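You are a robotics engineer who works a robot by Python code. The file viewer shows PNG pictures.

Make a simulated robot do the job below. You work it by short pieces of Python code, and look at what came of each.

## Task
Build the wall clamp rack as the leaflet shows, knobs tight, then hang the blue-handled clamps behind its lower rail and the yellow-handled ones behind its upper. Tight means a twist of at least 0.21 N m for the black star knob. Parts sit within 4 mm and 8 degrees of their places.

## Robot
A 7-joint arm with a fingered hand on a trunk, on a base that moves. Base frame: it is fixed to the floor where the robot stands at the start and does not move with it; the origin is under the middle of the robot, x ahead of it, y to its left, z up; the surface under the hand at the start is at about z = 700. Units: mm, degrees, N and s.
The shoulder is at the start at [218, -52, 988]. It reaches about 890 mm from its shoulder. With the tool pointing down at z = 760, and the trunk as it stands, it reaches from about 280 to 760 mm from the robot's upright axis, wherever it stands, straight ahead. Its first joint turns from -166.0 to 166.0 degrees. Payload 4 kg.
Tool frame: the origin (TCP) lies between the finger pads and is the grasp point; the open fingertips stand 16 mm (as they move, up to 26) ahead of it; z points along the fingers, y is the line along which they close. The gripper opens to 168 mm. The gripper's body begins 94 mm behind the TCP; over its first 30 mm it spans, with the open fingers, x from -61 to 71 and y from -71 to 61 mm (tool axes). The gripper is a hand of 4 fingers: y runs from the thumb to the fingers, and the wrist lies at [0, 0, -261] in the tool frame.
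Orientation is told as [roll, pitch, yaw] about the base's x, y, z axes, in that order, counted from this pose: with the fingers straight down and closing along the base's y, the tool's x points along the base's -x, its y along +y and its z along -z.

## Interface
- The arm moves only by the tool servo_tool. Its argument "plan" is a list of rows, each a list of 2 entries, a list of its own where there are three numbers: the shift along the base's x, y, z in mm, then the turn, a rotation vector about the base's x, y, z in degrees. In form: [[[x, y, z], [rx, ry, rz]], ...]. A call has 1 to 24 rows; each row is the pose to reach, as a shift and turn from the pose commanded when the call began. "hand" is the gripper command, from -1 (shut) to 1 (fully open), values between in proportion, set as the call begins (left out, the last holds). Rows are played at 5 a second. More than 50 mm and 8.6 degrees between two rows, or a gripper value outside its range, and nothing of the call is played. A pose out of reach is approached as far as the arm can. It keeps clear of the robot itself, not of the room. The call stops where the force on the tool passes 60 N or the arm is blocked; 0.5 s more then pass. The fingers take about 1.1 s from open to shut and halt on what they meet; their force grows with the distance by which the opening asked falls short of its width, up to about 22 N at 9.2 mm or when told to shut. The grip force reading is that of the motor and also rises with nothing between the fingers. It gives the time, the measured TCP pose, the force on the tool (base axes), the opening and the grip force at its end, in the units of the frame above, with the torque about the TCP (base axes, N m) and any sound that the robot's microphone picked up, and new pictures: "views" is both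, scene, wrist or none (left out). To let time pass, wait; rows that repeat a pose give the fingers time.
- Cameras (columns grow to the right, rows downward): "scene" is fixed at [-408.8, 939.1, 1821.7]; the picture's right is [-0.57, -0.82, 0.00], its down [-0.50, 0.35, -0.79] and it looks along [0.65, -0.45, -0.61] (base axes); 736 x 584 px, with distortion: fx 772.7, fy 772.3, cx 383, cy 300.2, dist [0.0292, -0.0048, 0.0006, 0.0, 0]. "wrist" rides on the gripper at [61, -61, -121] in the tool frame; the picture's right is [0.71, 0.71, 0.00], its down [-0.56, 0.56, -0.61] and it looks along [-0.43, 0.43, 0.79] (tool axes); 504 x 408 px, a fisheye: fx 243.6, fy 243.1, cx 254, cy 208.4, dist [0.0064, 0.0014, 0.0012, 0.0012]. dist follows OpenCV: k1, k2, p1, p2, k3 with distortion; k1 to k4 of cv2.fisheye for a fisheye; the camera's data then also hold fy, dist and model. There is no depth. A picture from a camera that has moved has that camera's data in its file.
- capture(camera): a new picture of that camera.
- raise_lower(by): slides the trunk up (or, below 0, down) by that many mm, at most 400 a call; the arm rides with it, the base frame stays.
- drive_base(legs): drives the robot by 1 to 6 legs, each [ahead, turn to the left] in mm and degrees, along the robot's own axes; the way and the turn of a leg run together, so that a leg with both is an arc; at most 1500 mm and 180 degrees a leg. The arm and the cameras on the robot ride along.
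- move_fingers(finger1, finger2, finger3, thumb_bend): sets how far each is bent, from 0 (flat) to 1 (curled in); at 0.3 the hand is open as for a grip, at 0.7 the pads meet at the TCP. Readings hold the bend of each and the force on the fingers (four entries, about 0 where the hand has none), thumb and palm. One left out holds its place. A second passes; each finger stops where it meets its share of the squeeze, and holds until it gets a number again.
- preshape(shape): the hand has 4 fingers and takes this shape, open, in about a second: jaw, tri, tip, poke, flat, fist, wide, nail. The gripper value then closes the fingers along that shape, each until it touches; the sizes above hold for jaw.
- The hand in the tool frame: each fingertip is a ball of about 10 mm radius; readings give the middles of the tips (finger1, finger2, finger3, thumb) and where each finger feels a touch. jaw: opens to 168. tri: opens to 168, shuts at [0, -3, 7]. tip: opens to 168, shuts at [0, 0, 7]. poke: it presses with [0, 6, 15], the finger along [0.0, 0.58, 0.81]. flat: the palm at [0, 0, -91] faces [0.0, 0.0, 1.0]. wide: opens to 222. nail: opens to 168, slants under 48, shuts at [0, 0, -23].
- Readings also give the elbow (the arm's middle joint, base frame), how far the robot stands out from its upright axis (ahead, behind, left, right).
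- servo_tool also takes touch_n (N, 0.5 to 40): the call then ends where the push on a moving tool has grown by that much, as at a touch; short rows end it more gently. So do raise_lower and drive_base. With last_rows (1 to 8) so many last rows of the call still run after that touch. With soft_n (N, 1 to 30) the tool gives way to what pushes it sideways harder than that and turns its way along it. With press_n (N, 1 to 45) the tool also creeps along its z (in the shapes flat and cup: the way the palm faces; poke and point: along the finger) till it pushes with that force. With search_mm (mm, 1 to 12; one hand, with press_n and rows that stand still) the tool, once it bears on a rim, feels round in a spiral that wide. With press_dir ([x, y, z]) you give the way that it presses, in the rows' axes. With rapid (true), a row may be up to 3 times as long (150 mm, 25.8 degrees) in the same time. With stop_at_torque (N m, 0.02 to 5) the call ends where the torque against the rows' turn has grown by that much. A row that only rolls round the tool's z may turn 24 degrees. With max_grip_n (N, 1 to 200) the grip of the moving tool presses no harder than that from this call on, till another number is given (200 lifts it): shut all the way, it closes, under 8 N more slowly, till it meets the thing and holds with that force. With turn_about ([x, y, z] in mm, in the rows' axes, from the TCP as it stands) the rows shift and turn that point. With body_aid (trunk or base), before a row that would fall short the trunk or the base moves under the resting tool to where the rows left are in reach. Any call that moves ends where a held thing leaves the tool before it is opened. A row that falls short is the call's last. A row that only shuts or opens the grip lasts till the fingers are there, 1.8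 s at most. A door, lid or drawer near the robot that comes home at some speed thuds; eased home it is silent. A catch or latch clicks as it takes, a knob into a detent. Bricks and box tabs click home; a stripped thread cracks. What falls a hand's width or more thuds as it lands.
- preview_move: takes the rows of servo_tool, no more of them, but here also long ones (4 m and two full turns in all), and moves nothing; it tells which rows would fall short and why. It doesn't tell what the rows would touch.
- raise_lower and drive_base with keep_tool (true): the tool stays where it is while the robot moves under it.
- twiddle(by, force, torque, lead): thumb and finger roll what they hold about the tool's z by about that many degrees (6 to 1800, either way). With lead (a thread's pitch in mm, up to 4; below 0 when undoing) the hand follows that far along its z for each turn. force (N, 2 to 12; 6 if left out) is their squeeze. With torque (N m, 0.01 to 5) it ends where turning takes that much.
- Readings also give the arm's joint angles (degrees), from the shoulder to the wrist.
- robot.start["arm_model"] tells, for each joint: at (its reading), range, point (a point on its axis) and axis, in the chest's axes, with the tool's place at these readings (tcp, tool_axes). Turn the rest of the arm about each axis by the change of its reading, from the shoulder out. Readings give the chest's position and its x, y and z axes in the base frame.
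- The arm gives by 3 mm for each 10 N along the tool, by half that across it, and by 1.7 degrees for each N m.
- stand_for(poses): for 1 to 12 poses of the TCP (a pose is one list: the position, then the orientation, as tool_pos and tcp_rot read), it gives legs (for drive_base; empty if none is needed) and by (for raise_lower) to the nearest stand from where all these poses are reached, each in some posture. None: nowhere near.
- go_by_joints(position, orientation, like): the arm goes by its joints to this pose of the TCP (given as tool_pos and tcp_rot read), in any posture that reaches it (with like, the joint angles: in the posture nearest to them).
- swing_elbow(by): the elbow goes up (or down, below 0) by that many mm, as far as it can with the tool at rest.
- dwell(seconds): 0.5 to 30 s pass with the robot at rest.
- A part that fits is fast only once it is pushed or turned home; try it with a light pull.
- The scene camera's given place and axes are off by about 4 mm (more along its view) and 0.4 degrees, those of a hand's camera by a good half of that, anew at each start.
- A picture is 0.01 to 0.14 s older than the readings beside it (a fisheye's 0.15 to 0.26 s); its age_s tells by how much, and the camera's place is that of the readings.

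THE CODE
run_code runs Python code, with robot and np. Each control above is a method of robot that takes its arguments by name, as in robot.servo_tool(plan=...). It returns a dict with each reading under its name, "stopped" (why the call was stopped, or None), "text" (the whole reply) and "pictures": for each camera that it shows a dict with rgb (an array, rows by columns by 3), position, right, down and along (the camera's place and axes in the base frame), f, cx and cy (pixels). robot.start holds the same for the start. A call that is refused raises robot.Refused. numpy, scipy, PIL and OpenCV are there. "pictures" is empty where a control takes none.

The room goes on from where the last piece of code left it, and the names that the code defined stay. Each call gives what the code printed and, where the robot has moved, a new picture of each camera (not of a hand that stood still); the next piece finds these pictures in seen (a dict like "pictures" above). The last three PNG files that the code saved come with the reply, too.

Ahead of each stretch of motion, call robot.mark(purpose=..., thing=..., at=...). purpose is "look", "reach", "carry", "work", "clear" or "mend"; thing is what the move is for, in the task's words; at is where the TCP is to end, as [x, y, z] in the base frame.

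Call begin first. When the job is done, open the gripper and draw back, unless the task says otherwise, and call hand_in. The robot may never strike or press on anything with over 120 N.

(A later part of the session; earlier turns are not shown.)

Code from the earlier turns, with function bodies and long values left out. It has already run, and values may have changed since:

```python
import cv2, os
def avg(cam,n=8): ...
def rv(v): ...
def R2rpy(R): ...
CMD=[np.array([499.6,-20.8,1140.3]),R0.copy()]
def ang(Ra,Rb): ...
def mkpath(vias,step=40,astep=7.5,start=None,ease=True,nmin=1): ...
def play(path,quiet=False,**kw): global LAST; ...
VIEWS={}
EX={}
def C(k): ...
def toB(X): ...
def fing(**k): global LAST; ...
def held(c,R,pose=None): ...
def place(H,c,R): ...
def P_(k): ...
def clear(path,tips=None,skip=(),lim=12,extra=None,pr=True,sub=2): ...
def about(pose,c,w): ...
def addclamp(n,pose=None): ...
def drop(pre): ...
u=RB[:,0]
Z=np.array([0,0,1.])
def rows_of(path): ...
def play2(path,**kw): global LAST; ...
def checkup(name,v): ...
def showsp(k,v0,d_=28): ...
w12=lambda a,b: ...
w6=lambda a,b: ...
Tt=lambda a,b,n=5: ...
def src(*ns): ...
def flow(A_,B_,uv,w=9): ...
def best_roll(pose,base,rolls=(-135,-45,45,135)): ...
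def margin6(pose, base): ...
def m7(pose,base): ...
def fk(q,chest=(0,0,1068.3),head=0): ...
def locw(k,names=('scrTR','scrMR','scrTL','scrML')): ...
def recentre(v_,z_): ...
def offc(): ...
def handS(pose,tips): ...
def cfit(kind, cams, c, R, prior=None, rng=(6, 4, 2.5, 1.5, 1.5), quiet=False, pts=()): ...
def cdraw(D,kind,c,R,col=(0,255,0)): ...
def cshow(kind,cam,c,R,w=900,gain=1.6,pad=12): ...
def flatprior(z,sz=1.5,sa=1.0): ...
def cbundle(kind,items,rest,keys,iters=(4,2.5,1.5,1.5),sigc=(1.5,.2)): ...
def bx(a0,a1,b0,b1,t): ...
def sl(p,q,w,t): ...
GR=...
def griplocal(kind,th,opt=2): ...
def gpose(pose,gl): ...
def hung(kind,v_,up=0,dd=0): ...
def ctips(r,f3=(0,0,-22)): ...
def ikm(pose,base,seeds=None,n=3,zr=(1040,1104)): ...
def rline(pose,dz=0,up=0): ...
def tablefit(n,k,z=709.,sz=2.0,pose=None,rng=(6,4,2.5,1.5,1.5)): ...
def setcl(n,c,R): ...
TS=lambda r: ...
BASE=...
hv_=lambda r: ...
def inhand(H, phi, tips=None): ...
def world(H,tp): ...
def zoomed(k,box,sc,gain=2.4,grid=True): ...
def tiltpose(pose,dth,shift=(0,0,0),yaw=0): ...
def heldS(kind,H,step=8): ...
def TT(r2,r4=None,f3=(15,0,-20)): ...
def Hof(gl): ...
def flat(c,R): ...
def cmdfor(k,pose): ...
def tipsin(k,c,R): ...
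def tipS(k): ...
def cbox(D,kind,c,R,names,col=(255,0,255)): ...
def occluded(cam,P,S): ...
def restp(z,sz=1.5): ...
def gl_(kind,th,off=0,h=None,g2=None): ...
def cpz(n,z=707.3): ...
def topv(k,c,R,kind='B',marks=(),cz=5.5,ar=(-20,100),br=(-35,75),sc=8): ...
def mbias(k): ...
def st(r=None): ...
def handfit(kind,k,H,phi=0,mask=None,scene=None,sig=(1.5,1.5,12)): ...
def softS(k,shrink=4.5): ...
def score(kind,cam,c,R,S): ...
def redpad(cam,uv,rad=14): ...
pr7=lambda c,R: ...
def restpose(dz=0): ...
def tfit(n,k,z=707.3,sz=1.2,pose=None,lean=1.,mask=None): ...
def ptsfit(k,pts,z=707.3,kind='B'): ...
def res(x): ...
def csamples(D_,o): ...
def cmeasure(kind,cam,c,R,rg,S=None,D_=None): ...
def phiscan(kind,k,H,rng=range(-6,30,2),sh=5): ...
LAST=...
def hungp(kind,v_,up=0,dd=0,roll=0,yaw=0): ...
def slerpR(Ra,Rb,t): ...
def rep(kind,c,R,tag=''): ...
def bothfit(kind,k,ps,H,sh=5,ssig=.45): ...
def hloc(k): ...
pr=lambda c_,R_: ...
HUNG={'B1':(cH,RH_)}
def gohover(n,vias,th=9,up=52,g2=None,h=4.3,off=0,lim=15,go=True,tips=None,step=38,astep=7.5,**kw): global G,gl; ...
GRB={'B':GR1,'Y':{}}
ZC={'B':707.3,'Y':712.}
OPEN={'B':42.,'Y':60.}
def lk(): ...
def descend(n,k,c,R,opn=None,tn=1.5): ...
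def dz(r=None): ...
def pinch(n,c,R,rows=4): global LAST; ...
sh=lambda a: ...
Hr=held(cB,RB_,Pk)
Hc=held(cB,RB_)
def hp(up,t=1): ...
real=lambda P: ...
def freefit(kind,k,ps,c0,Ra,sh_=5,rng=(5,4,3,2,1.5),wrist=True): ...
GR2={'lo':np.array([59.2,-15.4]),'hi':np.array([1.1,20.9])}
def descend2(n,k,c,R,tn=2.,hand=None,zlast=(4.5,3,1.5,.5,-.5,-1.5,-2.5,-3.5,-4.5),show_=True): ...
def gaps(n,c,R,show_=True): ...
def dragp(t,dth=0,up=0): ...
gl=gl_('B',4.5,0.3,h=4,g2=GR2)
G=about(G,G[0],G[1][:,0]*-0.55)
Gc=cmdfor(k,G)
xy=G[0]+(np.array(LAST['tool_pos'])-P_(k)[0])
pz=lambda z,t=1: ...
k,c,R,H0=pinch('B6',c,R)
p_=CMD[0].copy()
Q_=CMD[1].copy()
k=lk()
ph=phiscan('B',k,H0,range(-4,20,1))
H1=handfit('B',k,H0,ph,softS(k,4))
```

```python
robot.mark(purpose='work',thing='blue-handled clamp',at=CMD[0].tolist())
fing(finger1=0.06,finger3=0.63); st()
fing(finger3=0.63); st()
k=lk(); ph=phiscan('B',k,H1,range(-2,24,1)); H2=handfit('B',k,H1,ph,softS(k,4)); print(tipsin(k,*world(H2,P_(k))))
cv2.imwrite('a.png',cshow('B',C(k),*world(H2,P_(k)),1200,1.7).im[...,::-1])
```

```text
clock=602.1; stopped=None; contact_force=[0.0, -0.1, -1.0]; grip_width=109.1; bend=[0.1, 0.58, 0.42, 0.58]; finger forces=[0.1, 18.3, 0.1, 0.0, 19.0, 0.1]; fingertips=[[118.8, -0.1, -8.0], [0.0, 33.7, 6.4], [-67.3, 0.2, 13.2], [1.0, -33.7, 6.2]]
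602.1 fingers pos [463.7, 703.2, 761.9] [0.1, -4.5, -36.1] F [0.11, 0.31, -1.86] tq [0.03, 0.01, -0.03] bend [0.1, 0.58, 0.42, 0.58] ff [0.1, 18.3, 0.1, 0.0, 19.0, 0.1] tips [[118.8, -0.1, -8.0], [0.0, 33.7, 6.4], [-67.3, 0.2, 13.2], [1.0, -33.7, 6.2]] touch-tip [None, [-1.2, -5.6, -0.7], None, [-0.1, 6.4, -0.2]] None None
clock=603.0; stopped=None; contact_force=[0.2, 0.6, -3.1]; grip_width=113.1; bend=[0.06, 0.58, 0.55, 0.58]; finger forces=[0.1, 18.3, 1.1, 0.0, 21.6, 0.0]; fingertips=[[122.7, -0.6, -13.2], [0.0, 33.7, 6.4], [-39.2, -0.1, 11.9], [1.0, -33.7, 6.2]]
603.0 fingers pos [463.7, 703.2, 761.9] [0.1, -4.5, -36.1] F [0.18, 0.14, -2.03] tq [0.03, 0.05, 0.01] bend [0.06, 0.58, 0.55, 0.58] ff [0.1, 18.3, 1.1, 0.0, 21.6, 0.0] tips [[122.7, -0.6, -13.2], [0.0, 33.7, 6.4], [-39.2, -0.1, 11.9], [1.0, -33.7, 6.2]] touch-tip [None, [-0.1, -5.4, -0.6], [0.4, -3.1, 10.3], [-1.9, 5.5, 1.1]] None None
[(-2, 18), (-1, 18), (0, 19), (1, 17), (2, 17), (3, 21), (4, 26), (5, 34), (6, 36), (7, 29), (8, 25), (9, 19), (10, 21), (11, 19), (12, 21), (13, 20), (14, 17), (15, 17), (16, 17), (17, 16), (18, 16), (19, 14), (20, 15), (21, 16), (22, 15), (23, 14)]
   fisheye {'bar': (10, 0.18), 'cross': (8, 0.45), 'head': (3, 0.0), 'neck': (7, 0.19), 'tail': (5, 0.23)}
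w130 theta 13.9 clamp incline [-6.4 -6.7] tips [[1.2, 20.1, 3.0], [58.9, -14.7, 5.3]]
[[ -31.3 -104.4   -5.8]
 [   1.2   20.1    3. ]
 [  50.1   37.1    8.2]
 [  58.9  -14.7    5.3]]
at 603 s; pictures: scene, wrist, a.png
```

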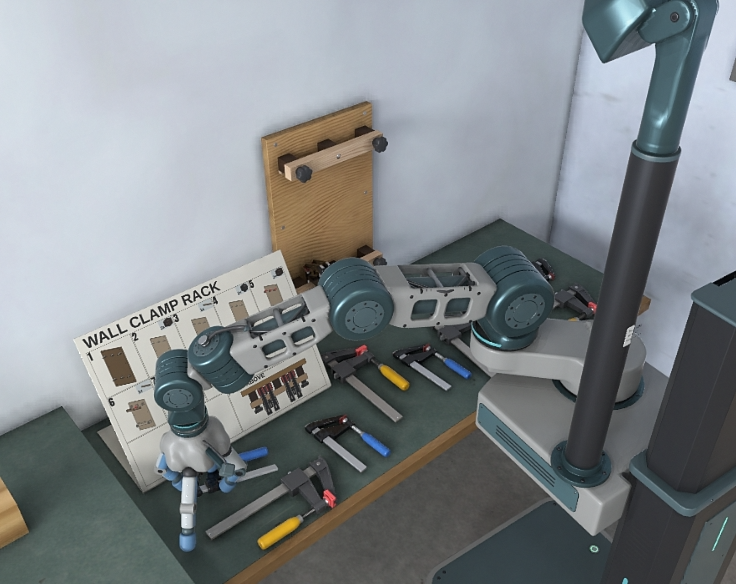

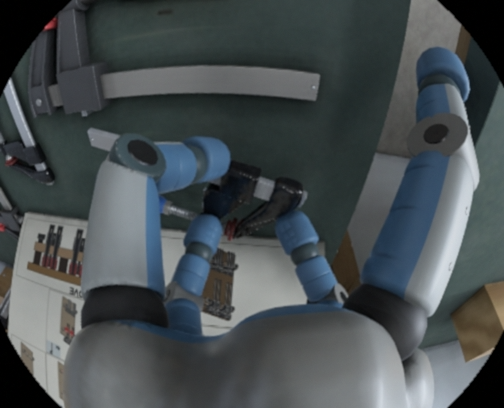

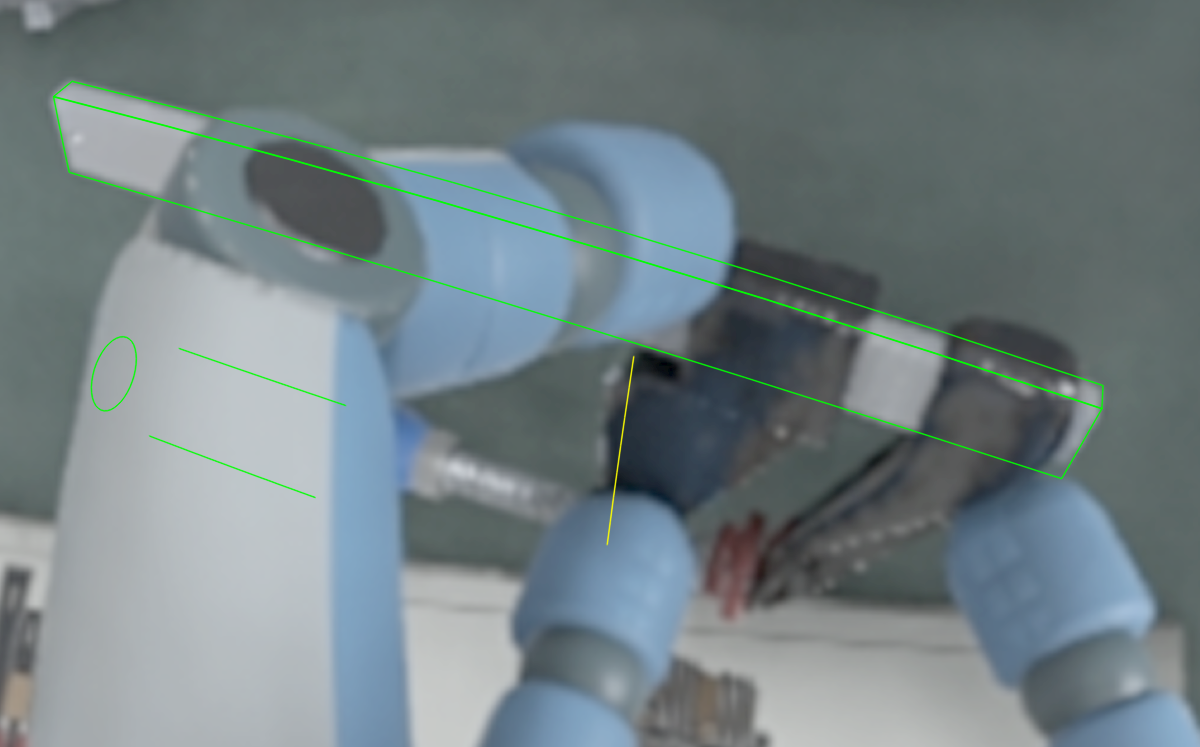

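```python
fing(finger3=0.64); st()
k=lk(); ph=phiscan('B',k,H2,range(-4,20,1)); H3=handfit('B',k,H2,ph,softS(k,4)); print(tipsin(k,*world(H3,P_(k))))
cv2.imwrite('a.png',cshow('B',C(k),*world(H3,P_(k)),1200,1.7).im[...,::-1])
```

```text
clock=604.3; stopped=None; contact_force=[-0.6, -0.4, -2.3]; grip_width=113.2; bend=[0.06, 0.58, 0.6, 0.58]; finger forces=[0.0, 18.6, 1.0, 0.0, 20.6, 0.0]; fingertips=[[122.7, -0.6, -13.2], [0.0, 33.7, 6.4], [-28.1, 0.5, 11.6], [1.0, -33.7, 6.2]]
604.3 fingers pos [463.7, 703.2, 761.9] [0.1, -4.5, -36.1] F [-0.06, -0.04, -1.83] tq [0.01, 0.04, 0.0] bend [0.06, 0.58, 0.6, 0.58] ff [0.0, 18.6, 1.0, 0.0, 20.6, 0.0] tips [[122.7, -0.6, -13.2], [0.0, 33.7, 6.4], [-28.1, 0.5, 11.6], [1.0, -33.7, 6.2]] touch-tip [None, [-1.6, -5.4, -1.0], [0.7, 3.9, 8.4], [-1.4, 5.4, 0.4]] None None
[(-4, 17), (-3, 22), (-2, 21), (-1, 22), (0, 20), (1, 15), (2, 17), (3, 23), (4, 26), (5, 33), (6, 37), (7, 29), (8, 17), (9, 13), (10, 14), (11, 15), (12, 15), (13, 17), (14, 16), (15, 16), (16, 13), (17, 15), (18, 15), (19, 16)]
   fisheye {'bar': (15, 0.14), 'cross': (8, 0.4), 'head': (3, 0.1), 'neck': (6, 0.13), 'tail': (5, 0.07)}
w131 theta 23.5 clamp incline [ -9.8 -15.8] tips [[0.7, 19.0, 4.0], [58.4, -16.0, 4.1]]
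[[ -30.5 -102.2  -26.8]
 [   0.7   19.     4. ]
 [  43.4   26.2   10.6]
 [  58.4  -16.     4.1]]
at 604 s; pictures: scene, wrist, a.png
```

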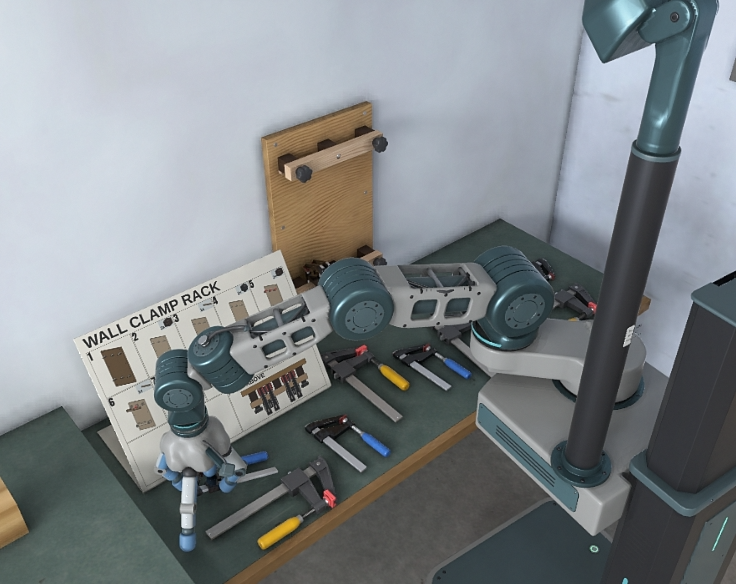

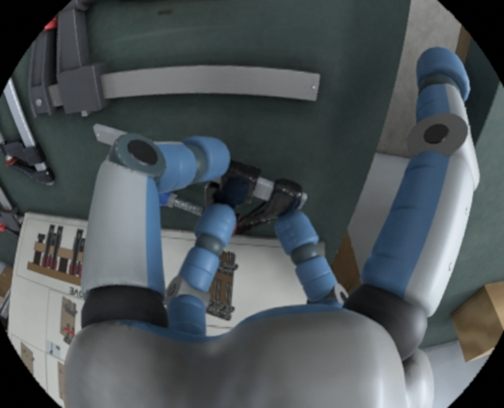

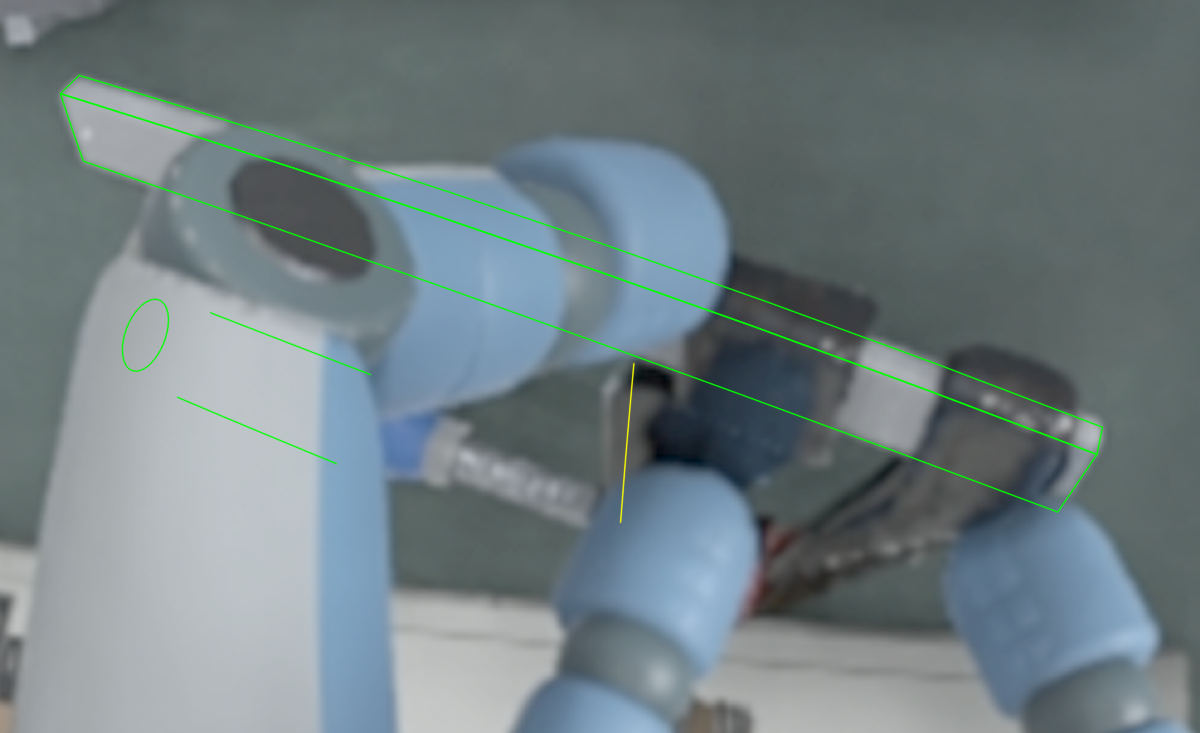

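```python
Hf=inhand(H3,1)
A0=place(Hf,*hungp('B',25,116,8,-1,-3)); hs=heldS('B',Hf)
sl=lambda t:slerpR(CMD[1],A0[1],t)
V=[(CMD[0]+[-4,-8,48],sl(.05)),(np.array([470,560,880.]),sl(.35)),(np.array([540,300,965.]),sl(.85)),(A0[0]-u*75+Z*2,sl(1)),A0]
path=mkpath(V,step=34,astep=6); path+=[path[-1]]; print(len(path),ang(CMD[1],A0[1]))
for dph in (-6,0,8): clear(path,lim=25,extra=heldS('B',inhand(Hf,dph)))
print(robot.preview_move(plan=rows_of(path[:24]))['text'].split('\n')[0][:400])
for dph in (-4,0,4):
    Hx=inhand(Hf,dph); tp_=np.array(LAST['fingertips']); tp_[2]=[-21,0,8]
    print(dph,{a:b[:2] for a,b in clear([place(Hx,*hungp('B',26,-2,0,-1,-3))],tp_,lim=12,pr=False).items()},ikm(place(Hx,*hungp('B',26,-2,0,-1,-3)),BASE)[0])
```

```text
23 78.93841558059928
clear {'cab': (16.7, 'f1t', 0), 'RL': (18.4, 'held', np.float64(20.5)), 'S1': (17.6, 'held', 21), 'B2fj2': (21.2, 'held', 22), 'B2pad': (19.2, 'held', 22), 'board': (13.2, 'held', 22), 'B2fj': (24.8, 'held', 21), 'B2arm': (23.3, 'held', 22), 'B2boss': (23.4, 'held', 21)}
clear {'table': (18.7, 'held', 0), 'cab': (16.7, 'f1t', 0), 'Y4col': (22.3, 'held', 0), 'B2bar': (21.7, 'held', 19), 'B2fj': (18.2, 'held', 19), 'B2col': (18.7, 'held', np.float64(19.5)), 'B2fj2': (10.2, 'held', 22), 'B2arm': (11.7, 'held', 22), 'RL': (18.1, 'held', np.float64(20.5)), 'S1': (18.5, 'held', 21), 'B2pad': (7.9, 'held', 21), 'B2boss': (12.8, 'held', 22), 'board': (13.3, 'held', 21), 'B2screw': (22.9, 'held', 22)}
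clear {'table': (4.7, 'held', 0), 'cab': (16.7, 'f1t', 0), 'Y4bar': (24.5, 'held', 0), 'Y4col': (15.0, 'held', 0), 'B1fj': (18.1, 'held', np.float64(18.5)), 'B1col': (17.6, 'held', np.float64(18.5)), 'B2bar': (7.5, 'held', 19), 'B2fj': (4.4, 'held', 19), 'B2col': (3.8, 'held', 19), 'B1bar': (21.9, 'held', 19), 'B2fj2': (-4.8, 'held', 21), 'B2arm': (-2.8, 'held', 21), 'B1fj2': (16.0, 'held', 21), 'B1arm': (17.2, 'held', 21), 'RL': (18.7, 'held', np.float64(20.5)), 'B2pad': (-7.5, 'held', 21), 'B1pad': (13.5, 'held', 21), 'B2boss': (3.4, 'held', 22), 'B2screw': (15.1, 'held', 22), 'board': (13.8, 'held', 22), 'B1boss': (18.8, 'held', 21)}
every row is in reach
-4 {'RL': (7.8, 'f3k'), 'NLR': (9.7, 'palm')} 11
0 {'RL': (10.3, 'f3k')} 13
4 {} 12
at 604 s; pictures: scene, wrist
```

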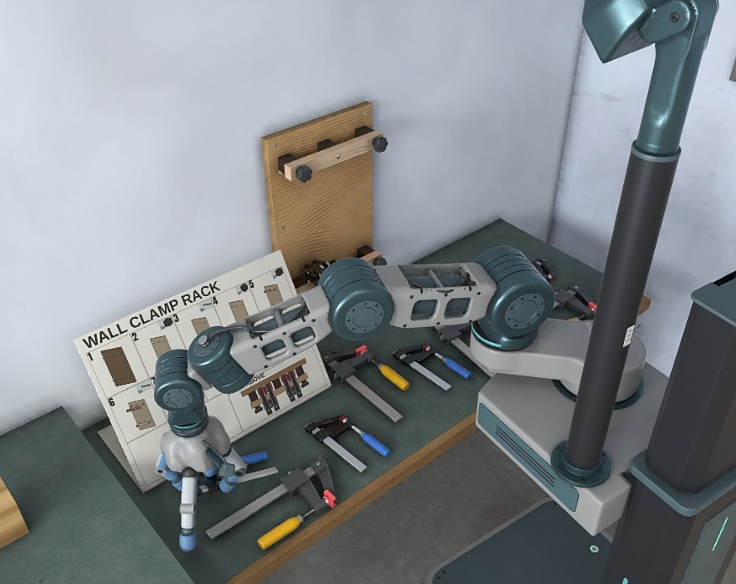

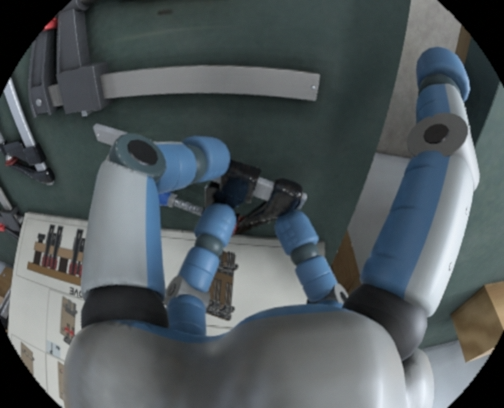

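```python
A0=place(Hf,*hungp('B',16,116,8,-1,-3))
V=[(CMD[0]+[-4,-8,48],sl(.05)),(np.array([470,560,880.]),sl(.35)),(np.array([540,290,965.]),sl(.85)),(A0[0]-u*75+Z*2,sl(1)),A0]
path=mkpath(V,step=34,astep=6); path+=[path[-1]]; print(len(path))
o=clear(path,lim=10,extra=heldS('B',inhand(Hf,8)))
robot.mark(purpose='carry',thing='blue-handled clamp',at=place(Hf,*hungp('B',26))[0].tolist())
play(path,quiet=True); st()
k=lk(); ps=avg('scene')
try: hloc(k)
except Exception as e: print('hloc',e)
print('reading',toB(np.array(LAST['tool_pos'])),'cmd',toB(CMD[0]),'P_',toB(P_(k)[0]),LAST['joint angles'])
ph=phiscan('B',k,H3,range(-10,12,1))
def multi(kind,k,ps,H,phs):
    out=[]
    for ph in phs:
        c_,R_=bothfit(kind,k,ps,inhand(H,ph,VIEWS[k]['tips'])); Hn=held(c_,R_,P_(k)); s_=score(kind,C(k),c_,R_,softS(k,5)); s2=score(kind,C(ps),c_,R_,None)
        print(ph,'theta',np.degrees(np.arccos(-Hn[1][2,2])).round(1),'score',round(s_,1),round(s2,1),tipsin(k,c_,R_)[1:].tolist()); out.append((s_+s2,c_,R_))
    _,c_,R_=max(out,key=lambda x:x[0]); rep(kind,c_,R_,'BEST')
    cv2.imwrite('a.png',cshow(kind,C(ps),c_,R_,800,1.3,pad=30).im[...,::-1]); cv2.imwrite('b.png',cshow(kind,C(k),c_,R_,1000,1.5).im[...,::-1]); return c_,R_
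cB,RB_=multi('B',k,ps,H3,(-4,-1,2))
```

```text
24
clear {'table': (4.2, 'held', 0), 'B2fj2': (3.9, 'held', 22), 'B2pad': (1.4, 'held', 22), 'B2arm': (5.3, 'held', 22), 'B2boss': (8.0, 'held', 23)}
609.5 fingers pos [740.2, 233.6, 986.0] [74.9, 26.7, -24.9] F [0.0, -0.3, -2.7] tq [-0.02, 0.05, 0.0] bend [0.06, 0.59, 0.65, 0.58] ff [0.1, 17.5, 1.7, 0.1, 19.8, 0.1] tips [[122.7, -0.6, -13.2], [0.0, 33.7, 6.4], [-19.0, 0.2, 6.6], [1.0, -33.7, 6.2]] touch-tip [None, [-1.5, -6.1, 0.0], [1.4, 1.8, 9.3], [-1.7, 7.0, 0.7]] None None
hole [ 71.76 153.95] [ 71.14 151.73]
local [ 1.46 -0.72  0.86 -0.01 -0.04 -0.03] [0.03 0.07]
reading [ 79.43   7.15 986.  ] cmd [ 81.28   8.28 987.7 ] P_ [ 78.44   6.27 988.15] [59.4, -56.6, 48.4, 93.7, -70.1, -3.1, -22.2]
[(-10, 19), (-9, 18), (-8, 17), (-7, 17), (-6, 17), (-5, 15), (-4, 17), (-3, 17), (-2, 19), (-1, 17), (0, 18), (1, 19), (2, 16), (3, 14), (4, 22), (5, 24), (6, 25), (7, 24), (8, 19), (9, 14), (10, 12), (11, 16)]
   fisheye {'bar': (8, 0.27), 'cross': (8, 0.26), 'head': (1, 0.45), 'neck': (6, 0.38), 'tail': (2, 1.3)}
   radial {'bar': (32, 0.1), 'cross': (5, 0.38), 'handle': (9, 0.33), 'head': (3, 0.26), 'hend': (3, 0.27), 'neck': (5, 0.17), 'tail': (5, 0.43)}
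both bar@rail [ 77.5  15.3 951.4] handle end [ 17.7   0.2 854.1] pad [ 23.3   1.5 978.5] rot about u,v,z [ -0.28  -2.6  -14.25]
-4 theta 16.9 score 20.3 62.2 [[1.1, 21.8, -1.3], [38.5, 19.9, 7.6], [57.1, -14.7, 6.9]]
   fisheye {'bar': (7, 0.29), 'cross': (7, 0.3), 'head': (1, 1.02), 'neck': (5, 0.72)}
   radial {'bar': (30, 0.08), 'cross': (6, 0.79), 'handle': (9, 0.25), 'head': (3, 0.11), 'hend': (3, 0.14), 'neck': (9, 0.28), 'tail': (5, 0.12)}
both bar@rail [ 78.9  15.  951.4] handle end [ 16.3  11.5 854.8] pad [ 23.4  11.5 979.1] rot about u,v,z [ 0.11 -3.26 -3.58]
-1 theta 24.8 score 18.5 70.1 [[1.4, 23.9, 1.7], [38.7, 19.9, 10.5], [57.0, -14.2, 3.6]]
   fisheye {'bar': (16, 0.12), 'cross': (8, 0.24), 'head': (1, 1.17), 'neck': (5, 0.73), 'tail': (1, 0.63)}
   radial {'bar': (30, 0.16), 'cross': (6, 0.89), 'handle': (9, 0.23), 'head': (3, 0.35), 'hend': (3, 0.94), 'neck': (9, 0.21), 'tail': (5, 0.72)}
both bar@rail [ 80.1  16.  951.4] handle end [ 21.   15.1 852.6] pad [ 23.6  12.7 977.1] rot about u,v,z [ 1.14 -1.17 -2.87]
2 theta 26.0 score 28.9 67.8 [[0.6, 22.8, 1.8], [37.9, 20.1, 11.2], [57.5, -13.3, 4.2]]
BEST bar@rail [ 80.1  16.  951.4] handle end [ 21.   15.1 852.6] pad [ 23.6  12.7 977.1] rot about u,v,z [ 1.14 -1.17 -2.87]
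at 609 s; pictures: scene, wrist, a.png, b.png
```

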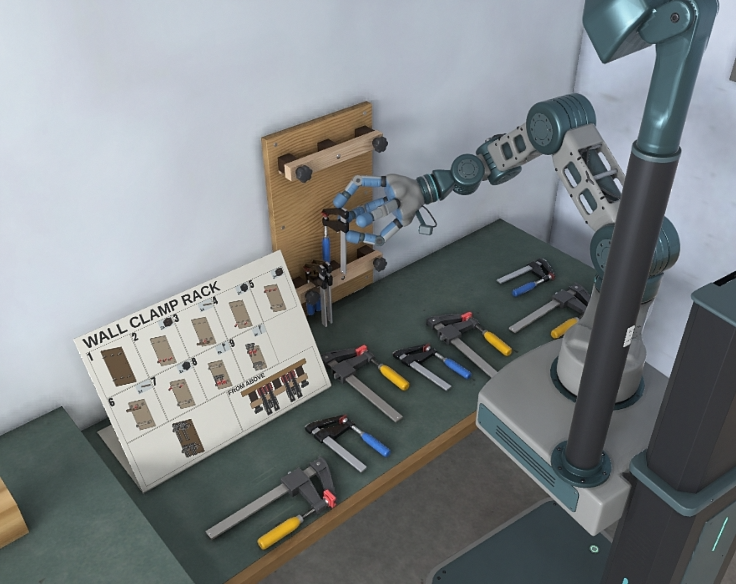

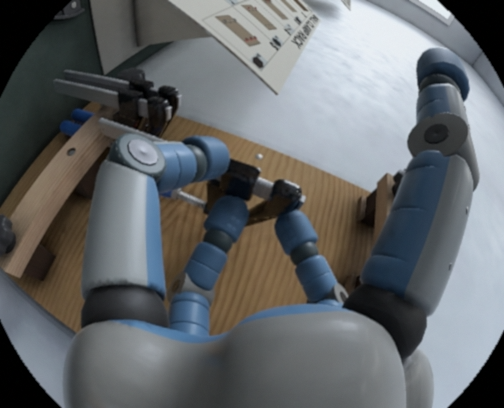

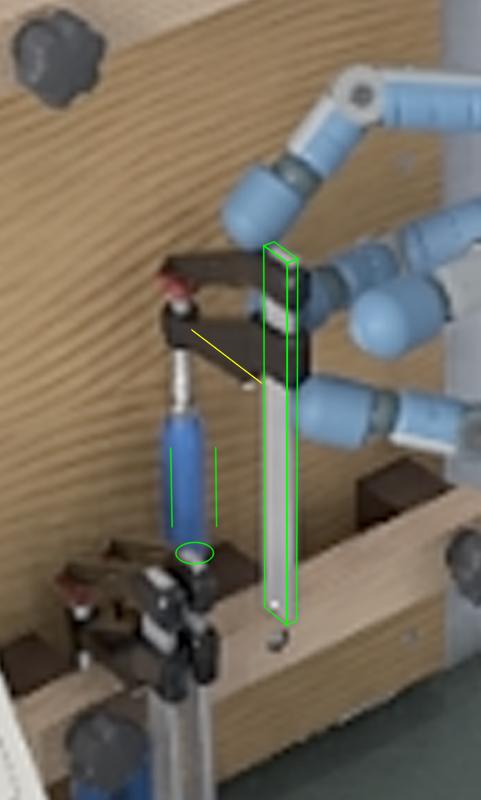

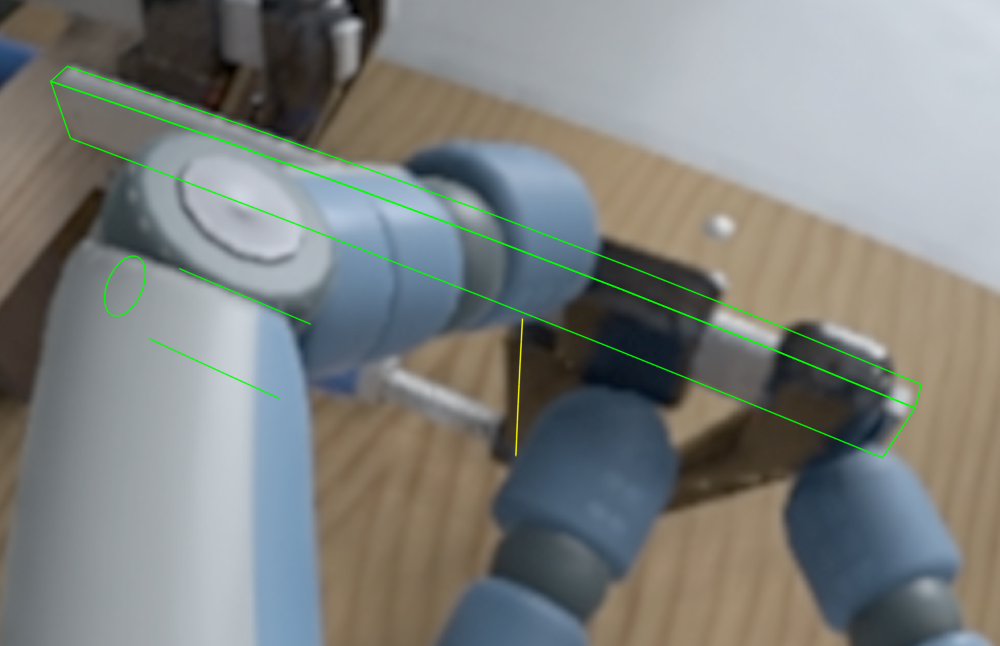

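```python
cB,RB_=multi('B',k,ps,H3,(4,5.5,7))
```

```text
fisheye {'bar': (15, 0.21), 'cross': (7, 0.6), 'neck': (5, 1.5), 'tail': (1, 0.28)}
   radial {'bar': (28, 0.15), 'cross': (8, 0.76), 'handle': (18, 0.26), 'head': (3, 0.76), 'hend': (3, 0.79), 'neck': (9, 0.18), 'tail': (5, 0.99)}
both bar@rail [ 79.9  15.6 951.7] handle end [ 20.1  19.1 853.4] pad [ 23.5  15.1 977.8] rot about u,v,z [ 1.82 -1.57  0.32]
4 theta 29.0 score 25.4 70.4 [[1.0, 22.8, 1.9], [38.1, 19.4, 11.6], [57.7, -13.7, 3.0]]
   fisheye {'bar': (15, 0.24), 'cross': (7, 0.62), 'neck': (6, 1.76), 'tail': (2, 0.36)}
   radial {'bar': (29, 0.15), 'cross': (9, 0.77), 'handle': (18, 0.26), 'head': (3, 0.84), 'hend': (2, 0.39), 'neck': (10, 0.24), 'tail': (5, 1.01)}
both bar@rail [ 80.2  15.6 951.8] handle end [ 19.8  18.9 853.8] pad [ 23.9  14.8 978.1] rot about u,v,z [ 1.87 -1.88  0.06]
5.5 theta 28.8 score 27.0 71.0 [[1.2, 23.4, 1.7], [38.3, 19.8, 11.5], [57.6, -13.4, 3.0]]
   fisheye {'bar': (15, 0.19), 'cross': (7, 0.71), 'neck': (5, 0.58), 'tail': (1, 0.3)}
   radial {'bar': (29, 0.15), 'cross': (9, 0.7), 'handle': (18, 0.24), 'head': (3, 0.8), 'hend': (3, 0.81), 'neck': (9, 0.2), 'tail': (5, 1.0)}
both bar@rail [ 79.9  15.6 951.8] handle end [ 20.1  19.3 853.5] pad [ 23.5  15.3 977.8] rot about u,v,z [ 1.85 -1.59  0.53]
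7 theta 29.2 score 25.1 70.0 [[1.1, 22.9, 1.9], [38.2, 19.4, 11.6], [57.7, -13.7, 2.9]]
BEST bar@rail [ 80.2  15.6 951.8] handle end [ 19.8  18.9 853.8] pad [ 23.9  14.8 978.1] rot about u,v,z [ 1.87 -1.88  0.06]
at 609 s; pictures: a.png, b.png
```

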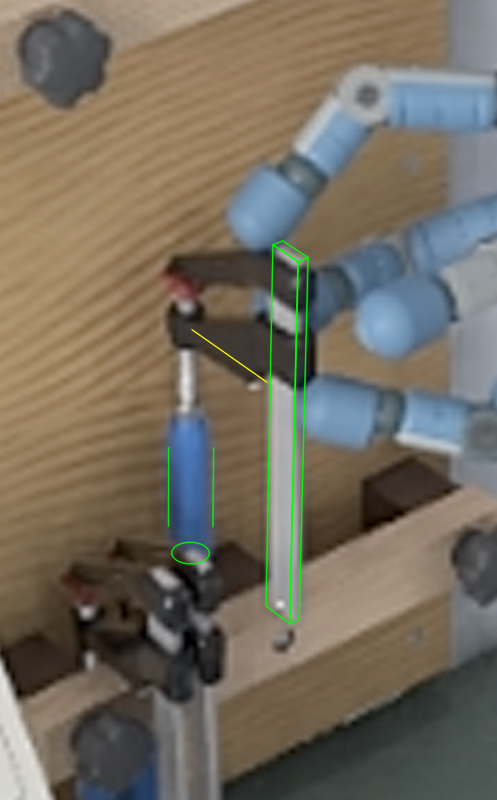

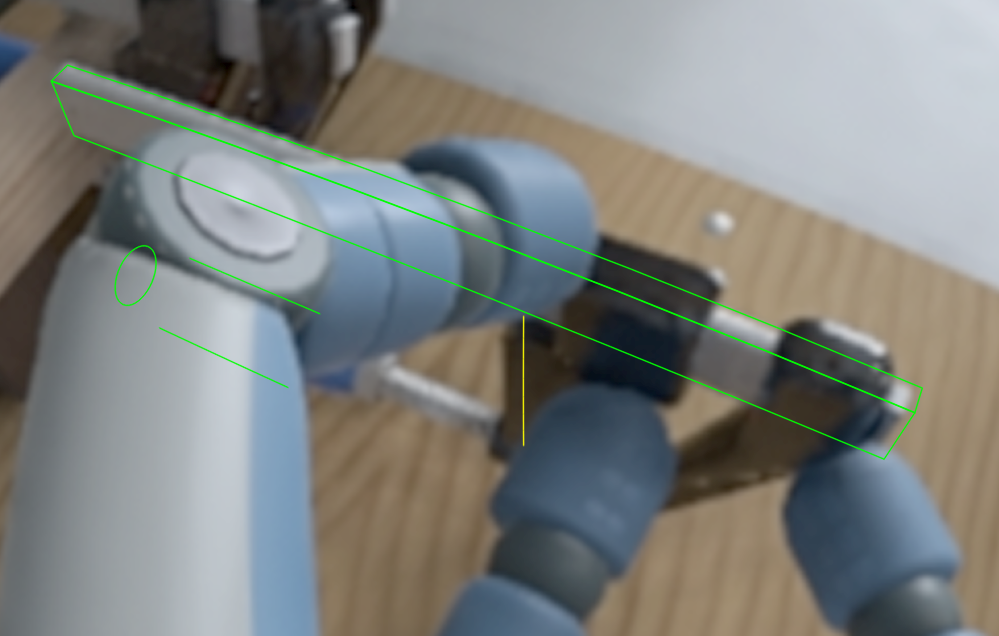

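```python
def lowerin(kind,k,cB,RB_,v_,roll=-.5,yaw=-2,dd=-.5,ups=None,go=True,tn=2.,lim=1.5):
    global Hr,Hc
    Pk=P_(k); Hr=held(cB,RB_,Pk); Hc=held(cB,RB_); hs=heldS(kind,Hr); g=GR[kind]
    up0=(cB+RB_@np.array([g['ar'],0,0]))[2]-(g['z']+14); m=np.array([g['ar'],20.,0]); m0=cB+RB_@m
    def hp(up,t=1):
        c1,Rb=hungp(kind,v_,up,dd,roll,yaw); Rm=slerpR(RB_,Rb,t); m1=c1+Rb@m; mm=m0+(m1-m0)*[t,t,1]; return place(Hc,mm-Rm@m,Rm)
    ups=ups or list(np.linspace(up0-9,7,int((up0-16)/10)+2))+[3.5,1.5,.3,-.7,-1.7,-2.7,-3.7,-4.7]
    path=[hp(up0-1.5,.4),hp(up0-4,.85)]+[hp(x) for x in ups]
    real=[(P[0]+Pk[0]-CMD[0],P[1]) for P in path if True]
    o=clear(real[:-5],lim=8,extra=hs,pr=False); print(len(path),'up0',round(up0,1),{a:(b[0],b[1],float(b[2])) for a,b in o.items()})
    print('hand only',{a:b[:2] for a,b in clear(real,lim=10,pr=False).items()})
    tx=robot.preview_move(plan=rows_of(path[:24]))['text'].split('\n')[0][:300]; print(tx)
    if not go: return path
    assert tx.startswith('every') and min([b[0] for a,b in o.items() if a not in('RL','RU')]+[9])>=lim
    r=play2(path,touch_n=tn); st(); return r
r=lowerin('B',k,cB,RB_,26.3)
k=lk(); ps=avg('scene')
```

```text
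22 up0 116.3 {'B2pad': (3.0, 'held', 14.0), 'board': (4.8, 'held', 2.0), 'B2fj2': (6.0, 'held', 5.0), 'B2boss': (5.1, 'held', 8.0), 'S1': (2.3, 'held', 4.0), 'RL': (2.3, 'held', 16.0), 'B2handle': (4.5, 'held', 16.0)}
hand only {'RL': (9.8, 'f3k')}
every row is in reach
616.3 stopped in row 22: the force on the tool changed by as much as was asked; the commanded pose now lies on the row's line, as far along as the tool got F [-0.49  0.16 -0.1 ] tq 0.044 tcp [ 71.13  20.79 868.9 ] fk [ 71.57  21.13 869.22] [118.5  16.1  64. ] [57.1, -56.9, 65.6, 88.4, -66.8, -9.5, -30.9] [0.0, 19.2, 1.0, 0.0, 19.1, 0.1] None
616.3 fingers pos [746.9, 248.1, 868.9] [71.8, 27.3, -28.1] F [-0.5, 0.1, -0.1] tq [0.02, -0.05, 0.02] bend [0.06, 0.59, 0.66, 0.58] ff [0.0, 19.2, 1.0, 0.0, 19.1, 0.1] tips [[122.7, -0.6, -13.2], [0.0, 33.7, 6.4], [-19.0, 0.2, 6.6], [1.0, -33.7, 6.2]] touch-tip [None, [-0.5, -5.6, 0.0], [4.4, 0.7, 8.1], [-1.6, 6.7, 0.0]] stopped in row 22: the force on the tool changed by as much as was asked; the commanded pose now lies on the row's line, as far along as the tool got None
at 616 s; pictures: scene, wrist
```

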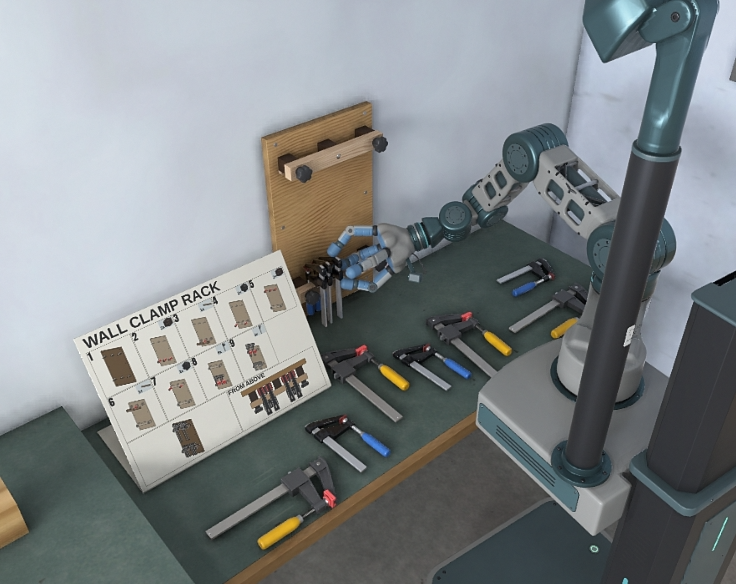

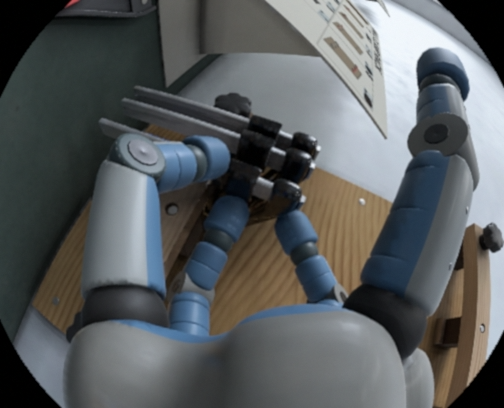

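```python
def release(kind,n,v_,f2=.535,th=.525,f3=.62,back=62):
    global k,ps,cB,RB_
    robot.mark(purpose='clear',thing={'B':'blue','Y':'yellow'}[kind]+'-handled clamp',at=rline(CMD,-back,14)[0].tolist())
    T_=world(Hc,tuple(CMD))
    fing(finger2=f2,finger3=f3,thumb_bend=th); st()
    path=mkpath([rline(CMD,-22,4),rline(CMD,-back,14)],step=25); print(clear(path,lim=8,pr=False))
    play(path+[path[-1]],quiet=True); st()
    k=lk(); ps=avg('scene'); return T_
def checkhung(kind,n,T_,loc=True):
    global cB,RB_
    if loc:
        try: hloc(k)
        except Exception as e: print('hloc',e)
    rep(kind,*T_,'expected')
    cB,RB_=freefit(kind,k,ps,*T_,rng=(2.5,2,1.5,1.5))
    cv2.imwrite('a.png',cshow(kind,C(ps),cB,RB_,900,1.3,pad=30).im[...,::-1]); cv2.imwrite('b.png',cshow(kind,C(k),cB,RB_,1200,1.9,pad=25).im[...,::-1])
    HUNG[n]=(cB,RB_); drop(n); addclamp(n,HUNG[n])
T_=release('B','B6',26); checkhung('B','B6',T_)
```

```text
clock=617.4; stopped=None; contact_force=[-0.4, -0.2, 0.0]; grip_width=117.7; bend=[0.06, 0.53, 0.62, 0.52]; finger forces=[0.0, 0.0, 0.1, 0.1, 0.0, 0.1]; fingertips=[[122.7, -0.6, -13.2], [0.6, 46.3, 7.3], [-26.5, -0.2, 7.1], [-0.5, -47.0, 6.8]]
617.4 fingers pos [746.9, 248.1, 868.7] [71.7, 27.3, -28.3] F [0.09, -0.1, 0.57] tq [0.0, -0.01, 0.0] bend [0.06, 0.53, 0.62, 0.52] ff [0.0, 0.0, 0.1, 0.1, 0.0, 0.1] tips [[122.7, -0.6, -13.2], [0.6, 46.3, 7.3], [-26.5, -0.2, 7.1], [-0.5, -47.0, 6.8]] touch-tip [None, None, None, None] None None
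{}
618.6 fingers pos [727.0, 193.2, 900.4] [71.7, 27.3, -28.3] F [-0.2, -0.3, -0.3] tq [0.02, 0.0, 0.0] bend [0.06, 0.53, 0.62, 0.52] ff [0.1, 0.1, 0.1, 0.1, 0.0, 0.0] tips [[122.7, -0.6, -13.2], [0.6, 46.3, 7.3], [-26.5, -0.2, 7.1], [0.6, -47.8, 7.5]] touch-tip [None, None, None, None] None None
hole [179.86 161.48] [171.57 149.53]
local [ 7.49 -2.27  8.8   0.11 -0.25 -0.16] [0.27 0.39]
expected bar@rail [ 70.9  26.7 832.7] handle end [ 14.   24.3 732.7] pad [ 13.9  25.1 857.2] rot about u,v,z [-0.35  0.06 -1.78]
   radial {'bar': (32, 0.1), 'cross': (9, 0.5), 'handle': (15, 0.17), 'head': (3, 0.69), 'hend': (2, 0.64), 'neck': (9, 0.58), 'tail': (5, 0.1)}
   fisheye {'bar': (11, 0.46), 'cross': (4, 0.3), 'handle': (3, 0.21), 'neck': (3, 0.28)}
free bar@rail [ 71.8  26.8 832.3] handle end [ 12.7  24.7 733.5] pad [ 15.2  24.5 858. ] rot about u,v,z [ 0.09 -1.14 -2.28]
at 619 s; pictures: scene, wrist, a.png, b.png
```

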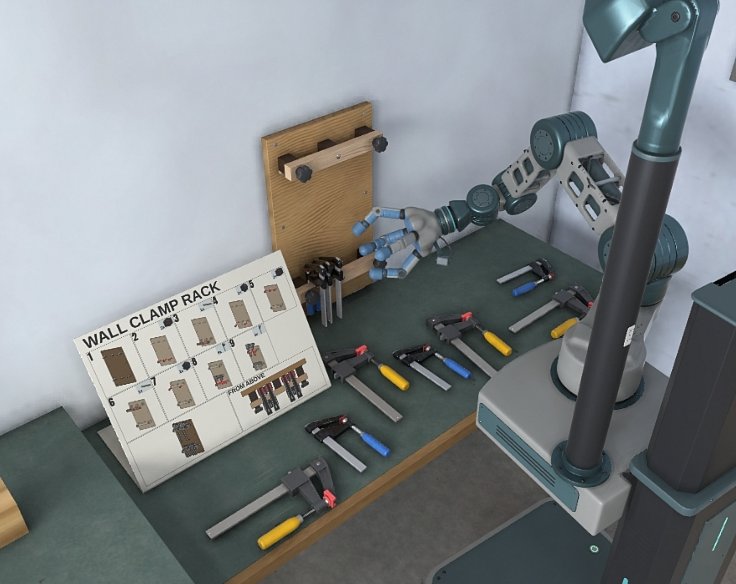

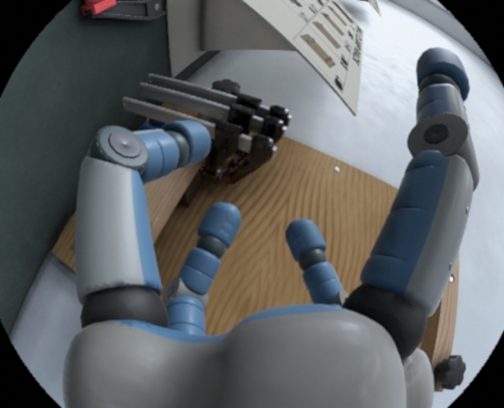

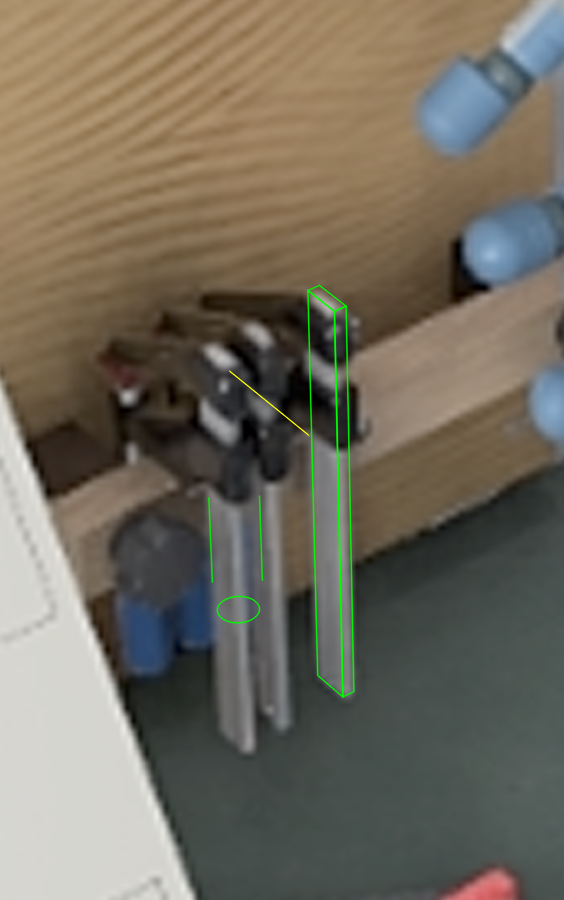

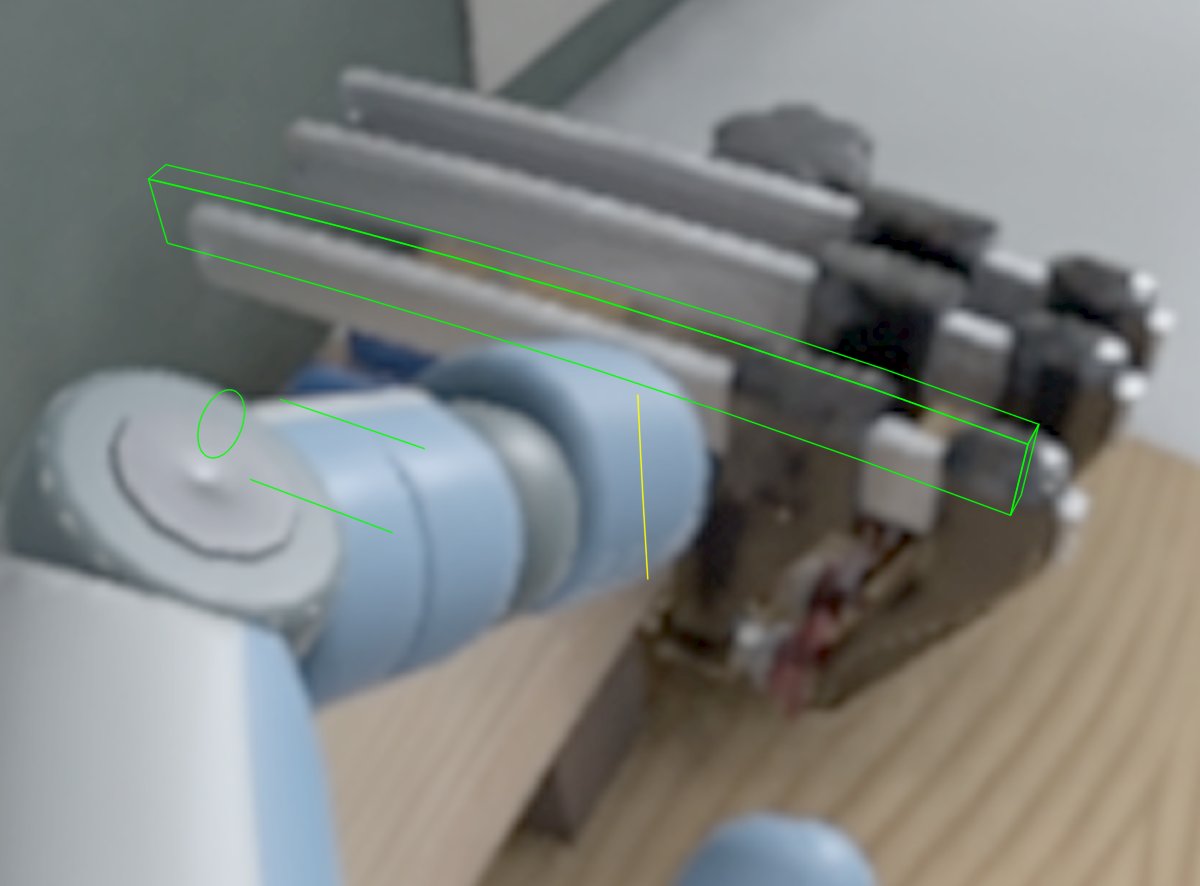

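```python
EX.pop(k,None); HB=Hr; tipsB=np.array([[122.7,-.6,-13.2],[0,33.7,6.4],[-19,.2,6.6],[1,-33.7,6.2]])
for v_ in (-26,-47,-68):
    A=place(HB,*hungp('B',v_,-2,0,-.5,-2)); A1=place(HB,*hungp('B',v_,116,8,-.5,-2))
    print(v_,{a:b[:2] for a,b in clear([A],tipsB,lim=14,pr=False).items()},[ikm(x,BASE,seeds=[LAST['joint angles']])[0] for x in(A,A1)],robot.preview_move(plan=rows_of([A1,A]))['text'].split('\n')[0][:200])
for th in (3.5,4.5):
  G_=gpose(cpz('B5'),gl_('B',th,.3,h=4,g2=GR2)); print(R2rpy(G_[1]).round(),{a:b[:2] for a,b in clear([G_],TS(42),lim=20,pr=False,skip=('table',)).items()},{a:b[:2] for a,b in clear([G_],[[100,0,3],[0,35,6],[-100,0,3],[0,-35,6]],lim=15,pr=False,skip=('table','B5')).items()})
```

```text
-26 {'RL': (12.7, 'f3d'), 'NLR': (12.9, 'f3k')} [15, 15] every row is in reach
-47 {'RL': (12.7, 'f3d'), 'NLR': (12.6, 'f3d')} [13, 13] every row is in reach
-68 {'RL': (12.7, 'f3d'), 'NLR': (6.4, 'f4d')} [12, 11] every row is in reach
[   0.   -3. -112.] {'leaf': (17.9, 'f1t'), 'Y2bar': (17.0, 'f3t'), 'B5bar': (2.1, 'f4t'), 'B5fj': (7.2, 'f2t'), 'B5fj2': (5.5, 'f2t'), 'B5col': (6.1, 'f4t'), 'Y4bar': (18.2, 'f4d'), 'Y4fj': (12.5, 'f4d')} {}
[   0.   -4. -112.] {'leaf': (16.7, 'f1t'), 'Y2bar': (19.1, 'f3t'), 'B5bar': (2.1, 'f4t'), 'B5fj': (7.2, 'f2t'), 'B5fj2': (5.5, 'f2t'), 'B5col': (6.1, 'f4t'), 'Y4bar': (18.1, 'f4d'), 'Y4fj': (12.4, 'f4d')} {}
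at 619 s; pictures: scene, wrist
```

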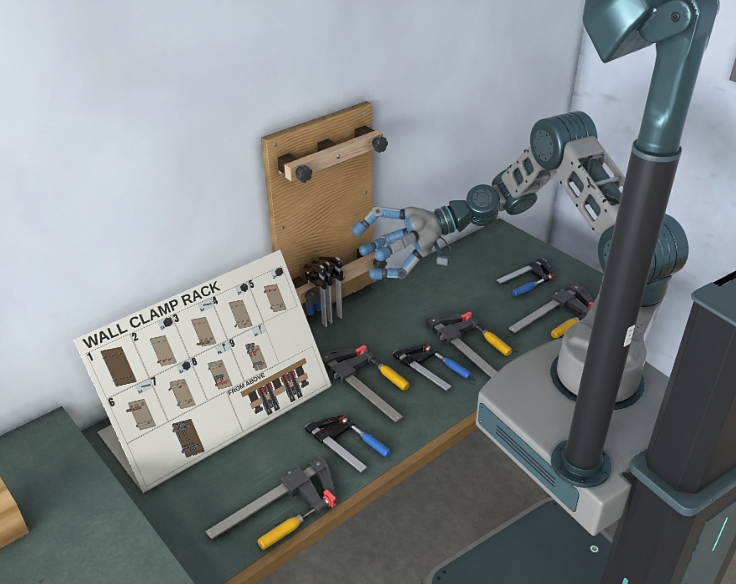

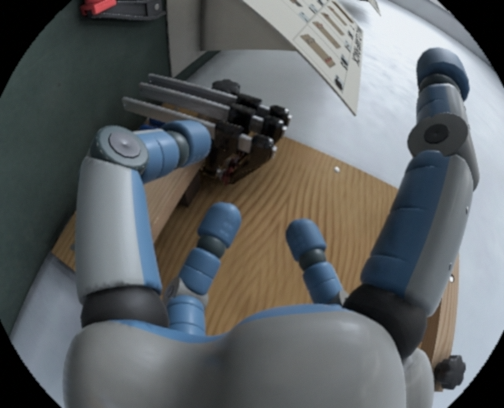

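```python
def toHover(n,vias,th=4.5,up=52,opn=None,go=True,lim=14,h=4,off=.3,step=38,astep=7.5,rollt=-.55):
    global gl,G
    opn=opn or OPEN[n[0]]
    g0=gl_(n[0],th,off,h=h,g2=GRB[n[0]]); gl=(g0[0],g0[1]@rv(np.array([rollt,0,0.])))
    G=gpose(flat(*cpz(n,ZC[n[0]])),gl); hov=(G[0]+Z*up,G[1])
    V=[(np.array(p,float),slerpR(CMD[1],hov[1],t) if np.isscalar(t) else t) for p,t in vias]+[hov]
    path=mkpath(V,step=step,astep=astep); path+=[path[-1]]
    t0=np.array(LAST['fingertips']); t1=np.array(TS(opn),float); tm=(t0+t1)/2; tm[2,2]=12
    o1=clear([tuple(CMD)]+path[:1],tm,lim=25,pr=False); o2=clear(path[1:],t1,lim=25,pr=False); o3=clear(path[:6],t0,lim=25,pr=False)
    print(len(path),'rows',R2rpy(G[1]).round(1),'\n half',o1,'\n open',o2,'\n as is',o3)
    print('down',{k:v[:2] for k,v in clear([hov,G],TS(opn),lim=10,pr=False,skip=(n,'table'),sub=4).items()})
    tx=robot.preview_move(plan=rows_of(path[:22]+([(G[0]+Z*up/2,G[1]),G] if len(path)<=22 else [])))['text'].split('\n')[0][:300]; print(tx)
    if not go: return path
    assert tx.startswith('every') and min([x[0] for o in(o1,o2,o3) for x in o.values()]+[99])>=lim
    robot.mark(purpose='reach',thing={'B':'blue','Y':'yellow'}[n[0]]+'-handled clamp',at=G[0].tolist())
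    play(path,quiet=True,hand=hv_(opn)); st()
vias5=[((660,170,920),.1),((540,300,865),.62)]
_=toHover('B5',vias5,go=False)
```

```text
16 rows [   0.5   -4.5 -112. ] 
 half {'S2': (23.1, 'f3d', 0), 'RL': (16.8, 'f3t', 0)} 
 open {} 
 as is {}
down {}
every row is in reach
at 619 s; pictures: scene, wrist
```

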